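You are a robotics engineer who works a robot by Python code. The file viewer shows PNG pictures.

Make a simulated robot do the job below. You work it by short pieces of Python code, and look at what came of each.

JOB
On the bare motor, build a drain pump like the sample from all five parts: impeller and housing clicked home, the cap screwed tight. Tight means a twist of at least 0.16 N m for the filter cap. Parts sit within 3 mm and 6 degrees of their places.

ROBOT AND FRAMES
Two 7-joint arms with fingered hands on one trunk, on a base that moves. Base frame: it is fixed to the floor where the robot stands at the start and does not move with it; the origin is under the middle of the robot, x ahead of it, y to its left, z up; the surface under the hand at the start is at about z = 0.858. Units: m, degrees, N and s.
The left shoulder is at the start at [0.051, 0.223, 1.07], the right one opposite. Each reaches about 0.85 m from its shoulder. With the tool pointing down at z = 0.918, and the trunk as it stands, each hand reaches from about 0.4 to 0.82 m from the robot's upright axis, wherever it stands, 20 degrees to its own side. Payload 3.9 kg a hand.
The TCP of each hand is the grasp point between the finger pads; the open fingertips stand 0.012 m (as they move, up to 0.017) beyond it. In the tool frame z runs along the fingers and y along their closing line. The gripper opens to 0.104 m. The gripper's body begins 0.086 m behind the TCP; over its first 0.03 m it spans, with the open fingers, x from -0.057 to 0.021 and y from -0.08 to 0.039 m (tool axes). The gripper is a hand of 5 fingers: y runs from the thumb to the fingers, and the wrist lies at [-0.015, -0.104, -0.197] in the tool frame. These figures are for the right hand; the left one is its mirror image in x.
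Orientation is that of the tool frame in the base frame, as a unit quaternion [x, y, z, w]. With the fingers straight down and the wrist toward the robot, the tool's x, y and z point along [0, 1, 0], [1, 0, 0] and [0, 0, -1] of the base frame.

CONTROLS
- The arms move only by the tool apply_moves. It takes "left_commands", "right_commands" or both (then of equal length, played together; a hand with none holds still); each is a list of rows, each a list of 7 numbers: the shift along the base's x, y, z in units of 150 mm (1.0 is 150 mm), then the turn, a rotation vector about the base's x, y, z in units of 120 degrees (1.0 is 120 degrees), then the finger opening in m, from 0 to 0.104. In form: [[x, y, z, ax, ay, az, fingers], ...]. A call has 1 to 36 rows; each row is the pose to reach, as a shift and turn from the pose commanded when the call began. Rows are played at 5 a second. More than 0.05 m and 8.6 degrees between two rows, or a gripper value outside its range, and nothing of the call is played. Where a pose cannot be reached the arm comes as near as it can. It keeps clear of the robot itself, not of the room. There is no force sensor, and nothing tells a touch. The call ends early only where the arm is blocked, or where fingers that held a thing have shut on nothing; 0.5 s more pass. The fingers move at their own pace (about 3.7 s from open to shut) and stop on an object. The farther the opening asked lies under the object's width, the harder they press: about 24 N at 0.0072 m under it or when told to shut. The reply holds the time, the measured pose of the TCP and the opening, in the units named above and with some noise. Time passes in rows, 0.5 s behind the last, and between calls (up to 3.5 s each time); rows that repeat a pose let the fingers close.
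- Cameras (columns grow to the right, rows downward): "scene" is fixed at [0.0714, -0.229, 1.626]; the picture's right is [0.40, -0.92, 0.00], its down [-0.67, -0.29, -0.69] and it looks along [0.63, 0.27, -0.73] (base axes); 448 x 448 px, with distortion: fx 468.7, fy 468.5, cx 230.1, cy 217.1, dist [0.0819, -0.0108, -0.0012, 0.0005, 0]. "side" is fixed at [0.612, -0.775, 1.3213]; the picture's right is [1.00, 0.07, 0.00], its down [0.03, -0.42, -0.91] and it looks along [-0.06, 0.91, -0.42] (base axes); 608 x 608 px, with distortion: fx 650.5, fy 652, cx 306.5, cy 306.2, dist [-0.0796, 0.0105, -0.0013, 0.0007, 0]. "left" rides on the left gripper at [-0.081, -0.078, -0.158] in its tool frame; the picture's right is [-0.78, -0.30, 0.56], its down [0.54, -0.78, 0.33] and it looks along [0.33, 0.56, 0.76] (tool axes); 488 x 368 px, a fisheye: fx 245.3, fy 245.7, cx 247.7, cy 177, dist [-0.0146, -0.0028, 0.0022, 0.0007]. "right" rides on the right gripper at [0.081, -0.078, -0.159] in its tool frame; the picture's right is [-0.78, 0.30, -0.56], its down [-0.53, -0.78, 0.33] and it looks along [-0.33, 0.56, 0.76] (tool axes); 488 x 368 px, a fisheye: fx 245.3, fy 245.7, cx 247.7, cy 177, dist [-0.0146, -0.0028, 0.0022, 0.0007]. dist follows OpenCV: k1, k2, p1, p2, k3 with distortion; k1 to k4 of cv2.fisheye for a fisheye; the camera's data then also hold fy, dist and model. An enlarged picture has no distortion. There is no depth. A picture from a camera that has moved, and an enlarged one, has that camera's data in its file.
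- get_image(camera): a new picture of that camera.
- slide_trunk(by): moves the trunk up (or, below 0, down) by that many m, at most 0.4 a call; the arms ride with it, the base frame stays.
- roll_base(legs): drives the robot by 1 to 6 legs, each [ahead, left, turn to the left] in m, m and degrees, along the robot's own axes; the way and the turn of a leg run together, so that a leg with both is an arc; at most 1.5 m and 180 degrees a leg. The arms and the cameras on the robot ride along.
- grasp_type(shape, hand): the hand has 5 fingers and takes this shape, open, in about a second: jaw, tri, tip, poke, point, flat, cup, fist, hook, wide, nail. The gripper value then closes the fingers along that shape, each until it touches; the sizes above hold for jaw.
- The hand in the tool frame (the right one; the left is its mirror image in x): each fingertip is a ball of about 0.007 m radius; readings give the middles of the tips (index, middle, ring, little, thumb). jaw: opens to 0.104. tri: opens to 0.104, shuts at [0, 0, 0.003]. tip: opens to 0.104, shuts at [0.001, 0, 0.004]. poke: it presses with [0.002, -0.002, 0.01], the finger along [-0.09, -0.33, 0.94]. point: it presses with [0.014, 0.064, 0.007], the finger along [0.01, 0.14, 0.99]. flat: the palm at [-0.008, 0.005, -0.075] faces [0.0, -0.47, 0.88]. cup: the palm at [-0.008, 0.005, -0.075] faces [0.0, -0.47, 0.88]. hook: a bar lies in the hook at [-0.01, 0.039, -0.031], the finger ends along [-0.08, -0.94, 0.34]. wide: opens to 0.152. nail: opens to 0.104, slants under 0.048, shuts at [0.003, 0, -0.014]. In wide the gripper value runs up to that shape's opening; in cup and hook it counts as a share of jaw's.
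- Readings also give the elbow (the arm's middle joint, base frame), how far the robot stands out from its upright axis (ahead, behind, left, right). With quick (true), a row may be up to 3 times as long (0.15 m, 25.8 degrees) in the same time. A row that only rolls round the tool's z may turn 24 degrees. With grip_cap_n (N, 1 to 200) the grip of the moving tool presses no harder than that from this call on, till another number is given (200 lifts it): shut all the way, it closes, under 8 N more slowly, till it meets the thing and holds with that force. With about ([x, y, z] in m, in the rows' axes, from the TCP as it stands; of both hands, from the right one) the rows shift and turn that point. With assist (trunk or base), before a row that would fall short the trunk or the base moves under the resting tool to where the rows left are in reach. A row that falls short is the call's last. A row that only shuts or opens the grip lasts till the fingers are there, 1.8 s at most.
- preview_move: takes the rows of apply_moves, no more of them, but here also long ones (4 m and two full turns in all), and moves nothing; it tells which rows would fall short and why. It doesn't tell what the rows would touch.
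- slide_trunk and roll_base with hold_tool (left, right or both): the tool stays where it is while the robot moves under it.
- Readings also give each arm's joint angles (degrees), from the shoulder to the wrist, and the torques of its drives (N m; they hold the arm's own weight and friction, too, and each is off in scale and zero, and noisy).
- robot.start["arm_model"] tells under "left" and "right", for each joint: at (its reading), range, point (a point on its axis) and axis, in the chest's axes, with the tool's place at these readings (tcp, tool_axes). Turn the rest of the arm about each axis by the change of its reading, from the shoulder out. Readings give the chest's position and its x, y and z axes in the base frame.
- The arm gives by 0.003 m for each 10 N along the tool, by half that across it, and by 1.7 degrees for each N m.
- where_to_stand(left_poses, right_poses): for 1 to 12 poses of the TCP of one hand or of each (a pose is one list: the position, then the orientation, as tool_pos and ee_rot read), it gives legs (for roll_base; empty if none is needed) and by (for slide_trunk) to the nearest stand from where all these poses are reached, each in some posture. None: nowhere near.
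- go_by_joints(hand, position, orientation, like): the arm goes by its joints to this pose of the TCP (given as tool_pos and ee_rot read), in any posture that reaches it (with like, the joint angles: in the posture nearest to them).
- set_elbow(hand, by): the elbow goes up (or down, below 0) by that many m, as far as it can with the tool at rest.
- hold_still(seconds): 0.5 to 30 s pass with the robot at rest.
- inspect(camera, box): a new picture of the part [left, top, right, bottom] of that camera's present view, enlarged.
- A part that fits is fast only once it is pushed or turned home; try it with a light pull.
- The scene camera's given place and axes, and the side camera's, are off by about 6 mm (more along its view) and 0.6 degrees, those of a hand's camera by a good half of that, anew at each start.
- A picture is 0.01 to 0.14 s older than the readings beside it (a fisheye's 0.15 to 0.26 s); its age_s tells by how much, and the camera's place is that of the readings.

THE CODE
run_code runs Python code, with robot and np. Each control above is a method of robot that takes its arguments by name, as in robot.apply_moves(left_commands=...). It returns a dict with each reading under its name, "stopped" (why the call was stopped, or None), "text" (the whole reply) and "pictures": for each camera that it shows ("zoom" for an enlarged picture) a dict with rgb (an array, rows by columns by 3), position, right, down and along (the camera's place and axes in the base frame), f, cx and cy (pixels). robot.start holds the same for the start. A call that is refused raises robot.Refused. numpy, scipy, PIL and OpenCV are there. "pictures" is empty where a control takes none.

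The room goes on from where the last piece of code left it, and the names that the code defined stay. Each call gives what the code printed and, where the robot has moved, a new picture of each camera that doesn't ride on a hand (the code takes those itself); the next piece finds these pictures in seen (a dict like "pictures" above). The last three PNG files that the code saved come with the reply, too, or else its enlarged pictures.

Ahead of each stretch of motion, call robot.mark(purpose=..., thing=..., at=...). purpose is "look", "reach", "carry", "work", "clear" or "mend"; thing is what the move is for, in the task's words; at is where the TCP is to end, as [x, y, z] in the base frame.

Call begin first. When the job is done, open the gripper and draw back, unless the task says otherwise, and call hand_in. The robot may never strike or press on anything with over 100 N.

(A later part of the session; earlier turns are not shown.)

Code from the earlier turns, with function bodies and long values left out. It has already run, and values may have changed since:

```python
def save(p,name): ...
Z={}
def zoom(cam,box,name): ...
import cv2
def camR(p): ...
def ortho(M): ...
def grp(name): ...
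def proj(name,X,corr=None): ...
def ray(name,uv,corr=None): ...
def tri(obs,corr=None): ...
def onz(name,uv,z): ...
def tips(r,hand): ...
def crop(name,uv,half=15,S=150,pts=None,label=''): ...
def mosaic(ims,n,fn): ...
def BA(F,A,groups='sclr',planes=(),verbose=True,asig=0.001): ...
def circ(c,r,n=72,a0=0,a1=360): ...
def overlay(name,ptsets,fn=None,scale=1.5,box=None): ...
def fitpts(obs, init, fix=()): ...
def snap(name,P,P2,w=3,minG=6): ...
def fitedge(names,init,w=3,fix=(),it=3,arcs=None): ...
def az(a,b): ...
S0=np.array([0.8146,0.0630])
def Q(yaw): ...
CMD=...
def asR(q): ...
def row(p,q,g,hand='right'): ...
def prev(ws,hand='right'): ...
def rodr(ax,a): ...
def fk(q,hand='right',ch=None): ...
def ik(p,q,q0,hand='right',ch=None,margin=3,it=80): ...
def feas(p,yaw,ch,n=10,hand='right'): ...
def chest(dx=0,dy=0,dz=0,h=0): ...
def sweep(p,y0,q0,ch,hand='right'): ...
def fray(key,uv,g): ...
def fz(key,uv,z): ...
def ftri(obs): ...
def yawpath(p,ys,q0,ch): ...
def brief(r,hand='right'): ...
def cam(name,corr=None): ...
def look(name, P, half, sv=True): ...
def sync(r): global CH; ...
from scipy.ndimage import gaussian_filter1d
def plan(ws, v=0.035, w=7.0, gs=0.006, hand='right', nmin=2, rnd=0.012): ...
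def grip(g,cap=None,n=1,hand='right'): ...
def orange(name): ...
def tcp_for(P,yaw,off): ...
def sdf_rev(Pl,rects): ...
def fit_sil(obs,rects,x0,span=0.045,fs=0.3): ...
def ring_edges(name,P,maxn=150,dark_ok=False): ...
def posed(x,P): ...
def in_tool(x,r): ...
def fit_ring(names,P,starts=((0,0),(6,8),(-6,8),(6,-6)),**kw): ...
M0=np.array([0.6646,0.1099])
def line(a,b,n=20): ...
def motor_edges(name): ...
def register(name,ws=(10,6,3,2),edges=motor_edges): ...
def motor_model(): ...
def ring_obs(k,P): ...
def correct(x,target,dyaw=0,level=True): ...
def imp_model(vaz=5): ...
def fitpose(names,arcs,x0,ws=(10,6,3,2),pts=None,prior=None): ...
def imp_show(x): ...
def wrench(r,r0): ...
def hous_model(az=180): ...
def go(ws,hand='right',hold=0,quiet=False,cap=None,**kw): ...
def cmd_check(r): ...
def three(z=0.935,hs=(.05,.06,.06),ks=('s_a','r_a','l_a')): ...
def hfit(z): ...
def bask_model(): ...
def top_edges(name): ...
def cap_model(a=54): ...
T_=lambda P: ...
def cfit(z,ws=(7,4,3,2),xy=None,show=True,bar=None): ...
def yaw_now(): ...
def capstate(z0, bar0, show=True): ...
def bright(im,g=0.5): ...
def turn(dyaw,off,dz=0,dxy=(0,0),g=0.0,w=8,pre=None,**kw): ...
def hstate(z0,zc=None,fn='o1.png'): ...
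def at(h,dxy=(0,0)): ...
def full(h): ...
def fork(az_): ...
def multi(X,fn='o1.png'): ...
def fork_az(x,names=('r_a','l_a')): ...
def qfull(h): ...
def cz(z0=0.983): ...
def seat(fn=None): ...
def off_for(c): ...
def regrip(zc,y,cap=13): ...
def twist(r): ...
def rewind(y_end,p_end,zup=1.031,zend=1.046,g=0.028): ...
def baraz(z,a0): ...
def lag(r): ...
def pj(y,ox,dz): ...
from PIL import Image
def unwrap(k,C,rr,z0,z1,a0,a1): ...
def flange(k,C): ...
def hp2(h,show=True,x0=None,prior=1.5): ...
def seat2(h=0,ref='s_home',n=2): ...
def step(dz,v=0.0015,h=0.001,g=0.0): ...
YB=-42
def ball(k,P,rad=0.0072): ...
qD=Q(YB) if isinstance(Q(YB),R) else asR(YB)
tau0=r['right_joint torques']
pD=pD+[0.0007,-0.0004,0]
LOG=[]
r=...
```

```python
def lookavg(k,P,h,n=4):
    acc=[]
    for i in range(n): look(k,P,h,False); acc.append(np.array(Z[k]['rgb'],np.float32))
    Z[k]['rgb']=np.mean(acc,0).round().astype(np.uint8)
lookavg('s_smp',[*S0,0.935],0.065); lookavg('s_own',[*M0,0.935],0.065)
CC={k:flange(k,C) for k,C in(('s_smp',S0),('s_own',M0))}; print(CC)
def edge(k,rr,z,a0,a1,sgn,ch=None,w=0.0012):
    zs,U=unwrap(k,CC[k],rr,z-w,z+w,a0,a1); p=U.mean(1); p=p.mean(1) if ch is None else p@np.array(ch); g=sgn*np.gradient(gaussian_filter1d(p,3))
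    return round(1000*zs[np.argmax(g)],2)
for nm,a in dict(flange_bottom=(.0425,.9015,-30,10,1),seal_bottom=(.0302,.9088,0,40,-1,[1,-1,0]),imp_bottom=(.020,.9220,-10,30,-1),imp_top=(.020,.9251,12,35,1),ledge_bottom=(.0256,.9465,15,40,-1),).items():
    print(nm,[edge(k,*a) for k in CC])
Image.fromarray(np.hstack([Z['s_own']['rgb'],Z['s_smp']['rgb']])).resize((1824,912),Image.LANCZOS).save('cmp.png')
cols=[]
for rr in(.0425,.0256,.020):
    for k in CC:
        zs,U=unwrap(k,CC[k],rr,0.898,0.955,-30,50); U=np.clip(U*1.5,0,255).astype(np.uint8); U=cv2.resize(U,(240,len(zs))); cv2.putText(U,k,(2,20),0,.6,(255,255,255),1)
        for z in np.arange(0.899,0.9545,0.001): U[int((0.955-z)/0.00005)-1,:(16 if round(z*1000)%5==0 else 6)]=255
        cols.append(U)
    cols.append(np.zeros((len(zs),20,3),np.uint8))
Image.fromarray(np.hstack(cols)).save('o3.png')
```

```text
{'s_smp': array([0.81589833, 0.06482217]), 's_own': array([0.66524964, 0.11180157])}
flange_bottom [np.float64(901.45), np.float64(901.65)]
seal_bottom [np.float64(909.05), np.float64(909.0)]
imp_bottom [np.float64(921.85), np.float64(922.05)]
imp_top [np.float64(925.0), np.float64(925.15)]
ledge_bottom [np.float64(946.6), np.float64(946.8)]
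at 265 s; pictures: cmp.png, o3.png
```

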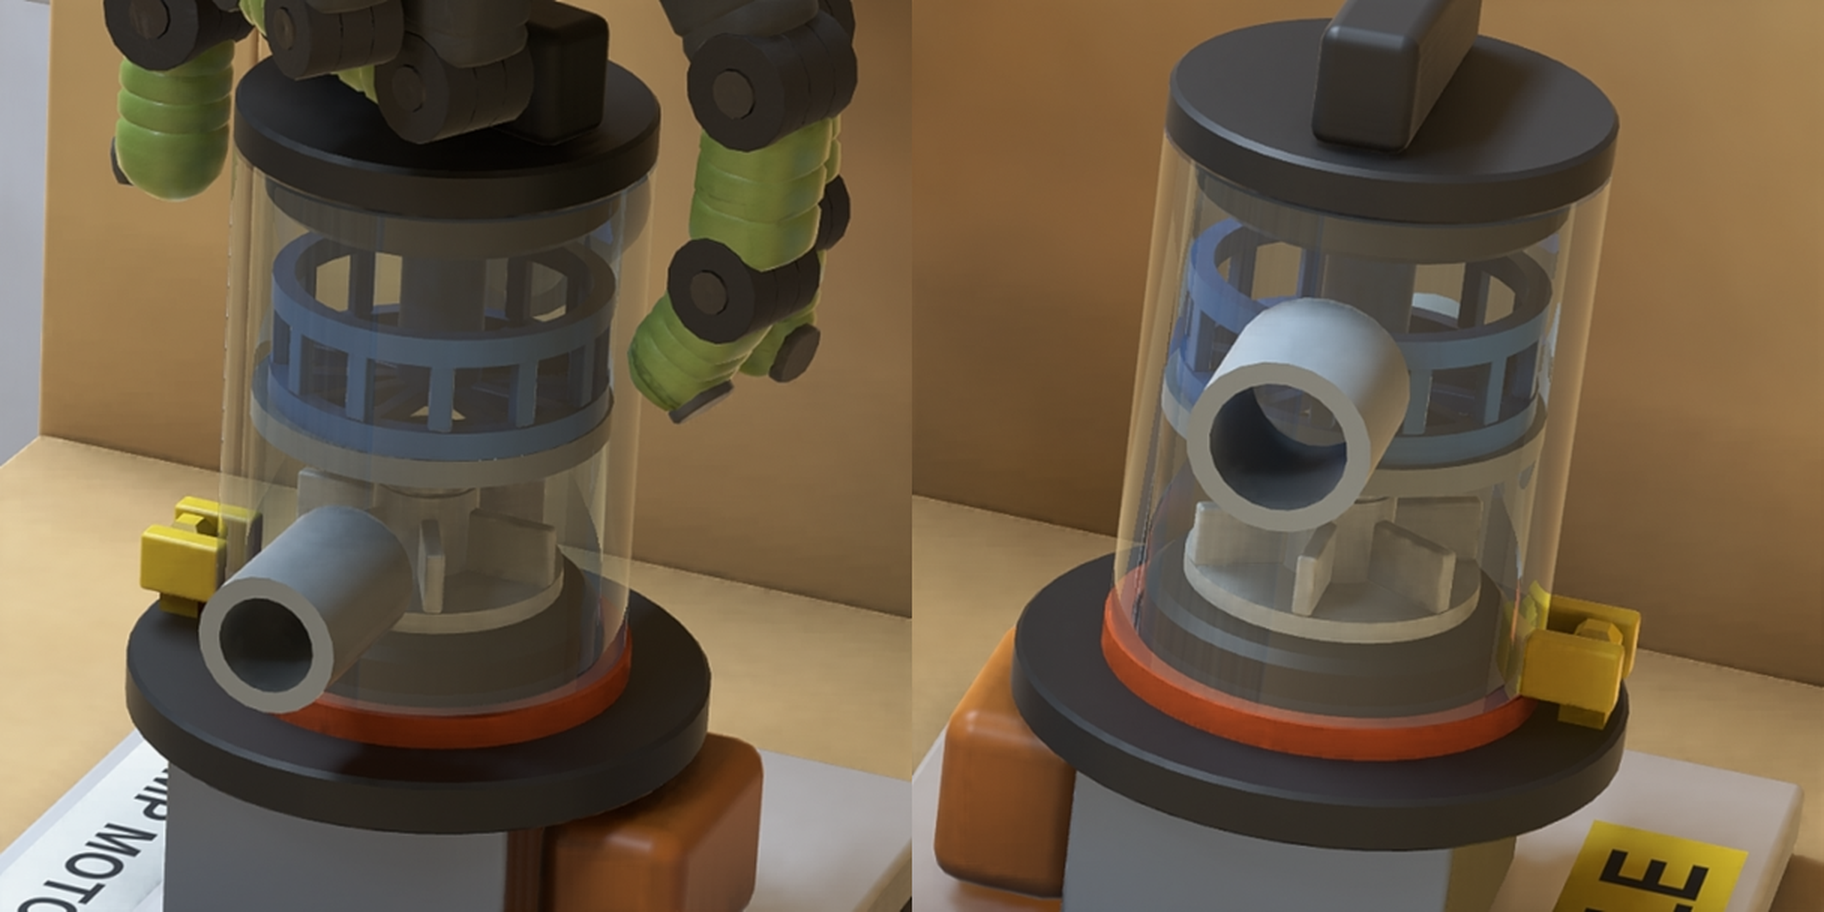

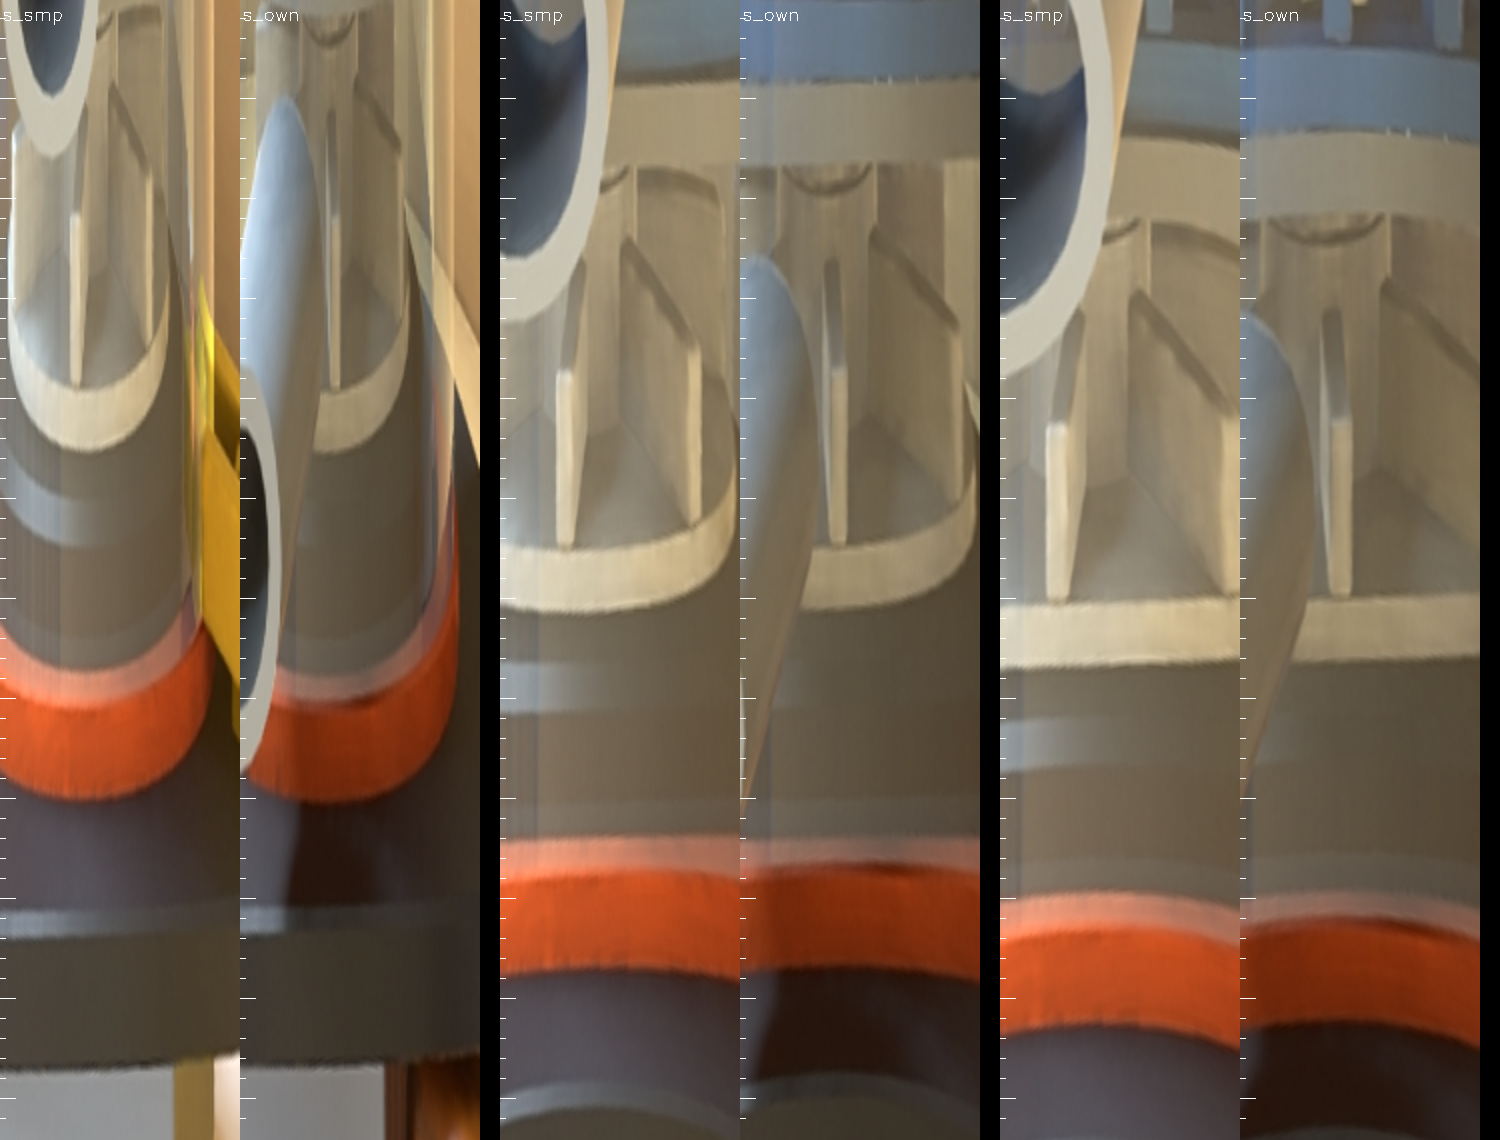

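```python
lookavg('s_smp',[*S0,0.975],0.05); lookavg('s_own',[*M0,0.975],0.05)
cols=[]
for rr in(.0293,.0245):
    for k in CC:
        zs,U=unwrap(k,CC[k],rr,0.945,1.000,-30,50); U=np.clip(U*2,0,255).astype(np.uint8); U=cv2.resize(U,(300,len(zs))); cv2.putText(U,k,(2,20),0,.6,(255,255,255),1)
        for z in np.arange(0.946,0.9995,0.001): U[int((1.0-z)/0.00005)-1,:(16 if round(z*1000)%5==0 else 6)]=255
        cols.append(U)
    cols.append(np.zeros((len(zs),20,3),np.uint8))
Image.fromarray(np.hstack(cols)).save('o3.png')
```

```text
at 265 s; pictures: o3.png
```

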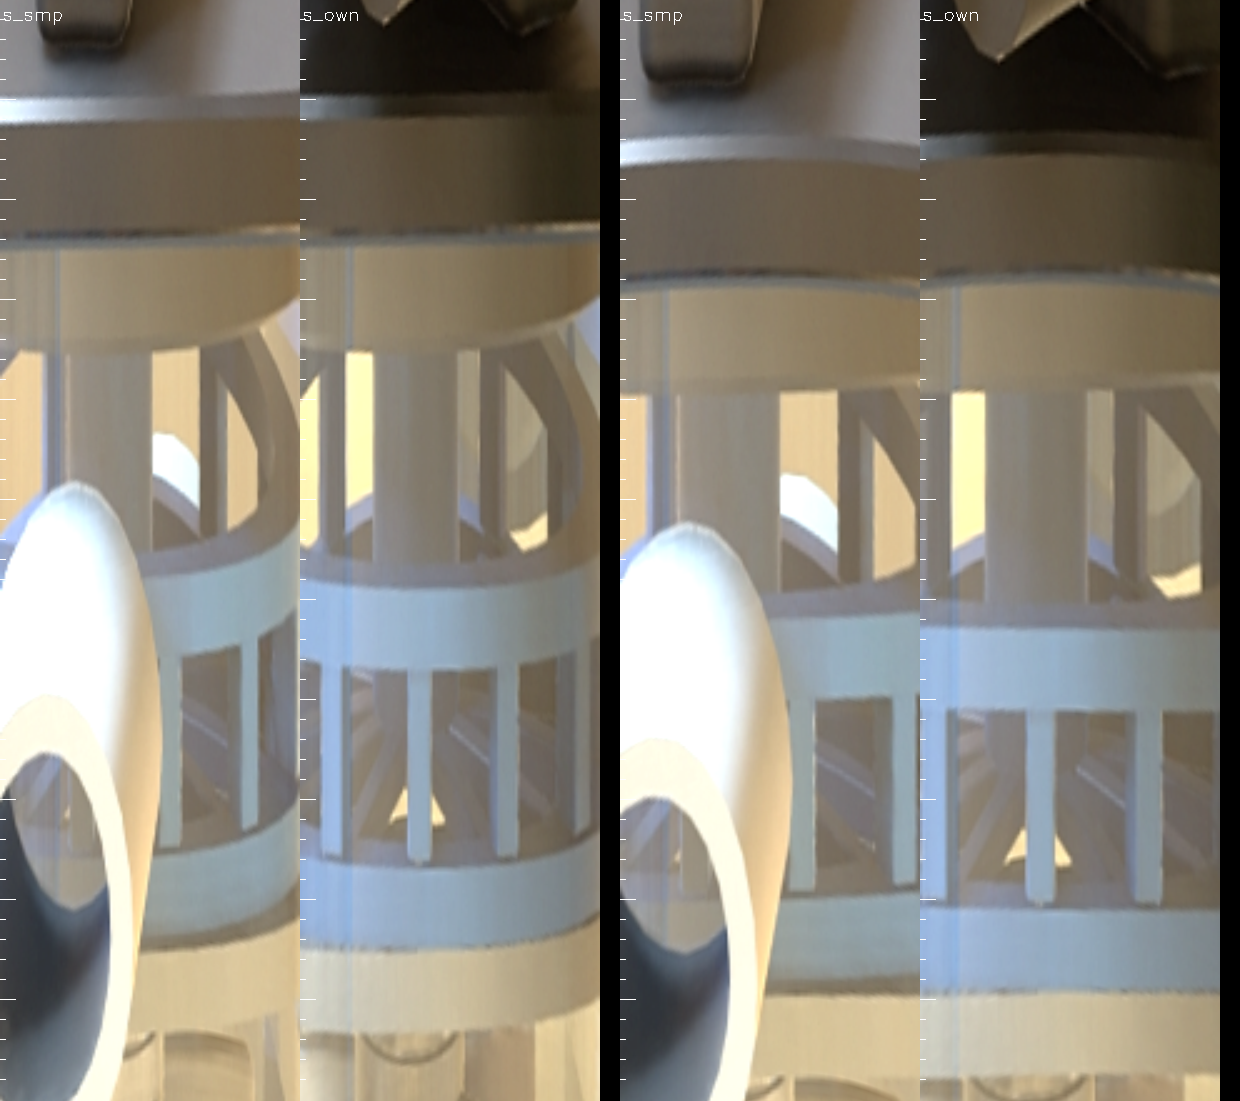

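```python
p_=CMD['right'][0].copy()
robot.mark(purpose="clear",thing="drain pump",at=[0.61,0.0,1.10])
r=go([([p_[0],p_[1]-0.001,1.04],YB,0.095,0.015),([0.61,0.0,1.10],-25,0.095,0.03)])
seat2(0.0005,n=3)
look('s_a',[0.74,0.086,0.94],0.15,False); look('c_a',[0.74,0.086,0.93],0.16,False); look('r_a',[*M0,0.95],0.10,False); register('r_a')
o=overlay('r_a',[cap_model(135.8)[40:]+[*M0,0.9798],posed(np.array([*M0,0.9139,0,0]),fork(156))],None,1.3)
Image.fromarray(np.hstack([cv2.resize(i,(700,700)) for i in(Z['s_a']['rgb'],Z['c_a']['rgb'])])).save('o1.png')
Image.fromarray(o).save('o2.png')
Image.fromarray(np.hstack([Z['side0']['rgb'],robot.get_image(camera='side')['pictures']['side']['rgb']])).save('o3.png')
```

```text
t 267.6 stop None pos [0.6087, 0.0004, 1.0981] yaw/tilt [-25.16   0.33  -0.34] w 0.0955 
  q [123.5, 47.1, -120.2, 119.7, -110.6, 78.3, -82.0] tau [11.14, -2.55, 7.5, -2.4, -0.58, 0.09, 0.21] 
  tips [[0.0093, 0.054, 0.0039], [-0.0086, 0.0541, 0.0041], [-0.0251, -0.0071, -0.0544], [-0.037, -0.0081, -0.0611], [-0.0003, -0.0558, 0.0029]] chest [0.1221, 0.2282, 1.2461]
  err mm [-1.3  0.4 -1.9] rows 10
   outlet, fork, ledge (right, up, score) [(0.59, 0.31, 0.99), (0.16, 0.26, 0.99), (0.14, 0.31, 0.98)]
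r_a shift mm [0.6 0.4 0.5] res 0.27 122
at 268 s; pictures: scene, side, o1.png, o2.png, o3.png
```

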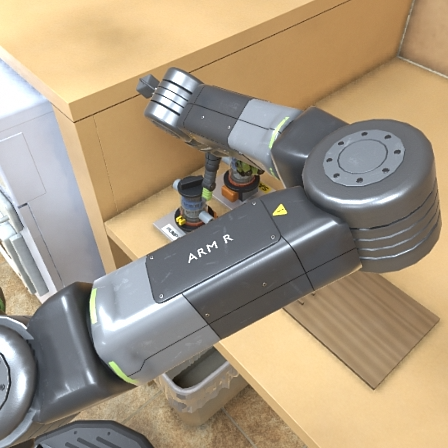

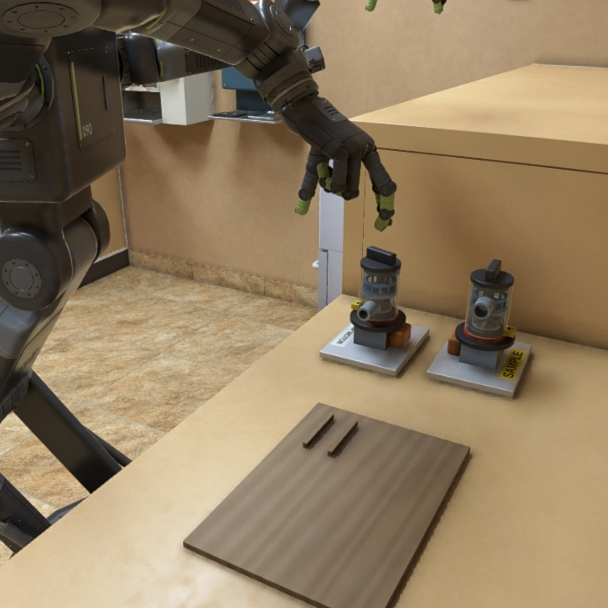

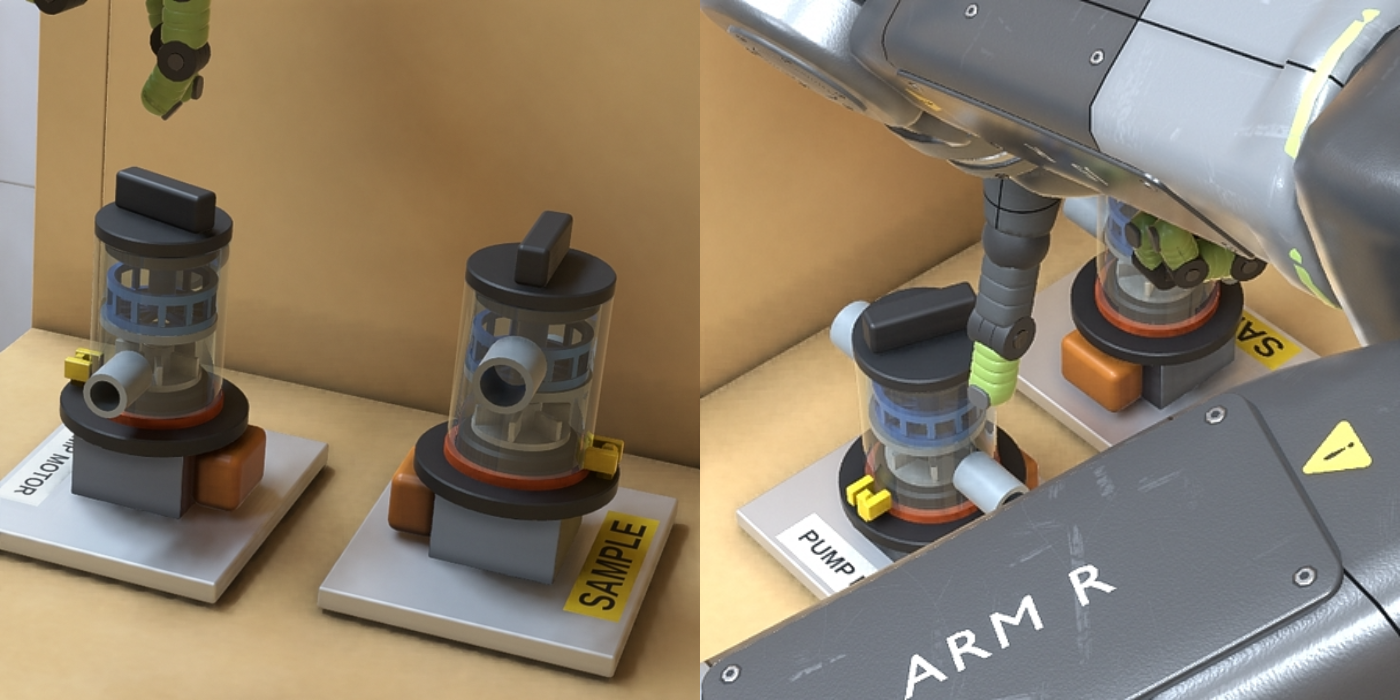

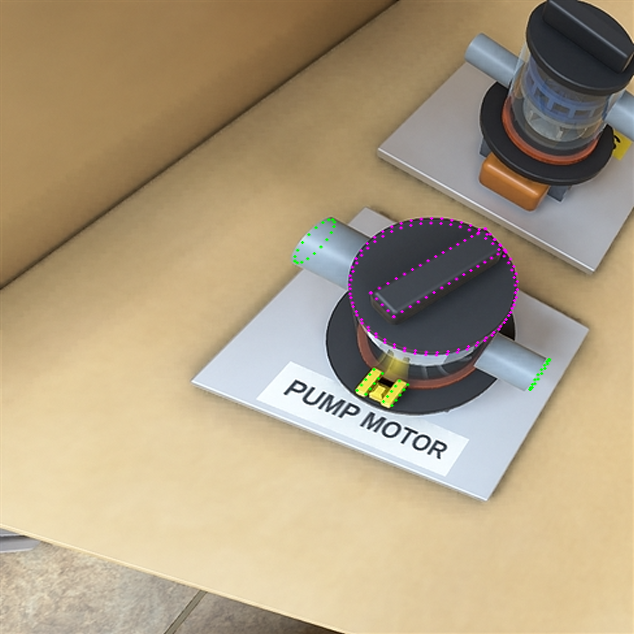

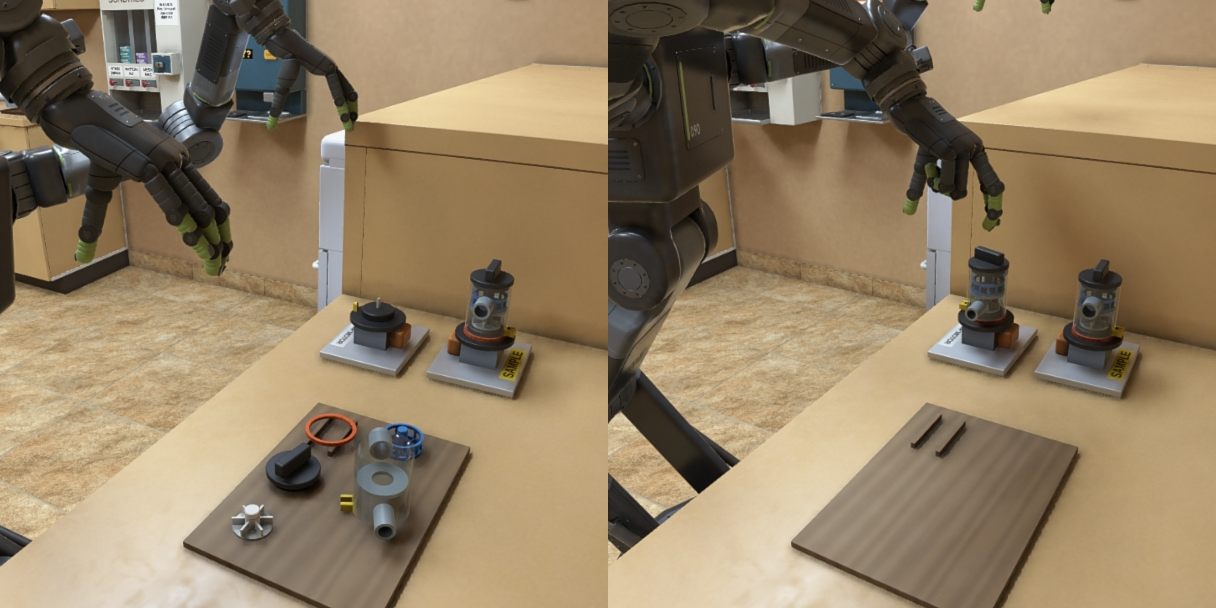

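Request:
hand_in()

```text
Handed in.
```

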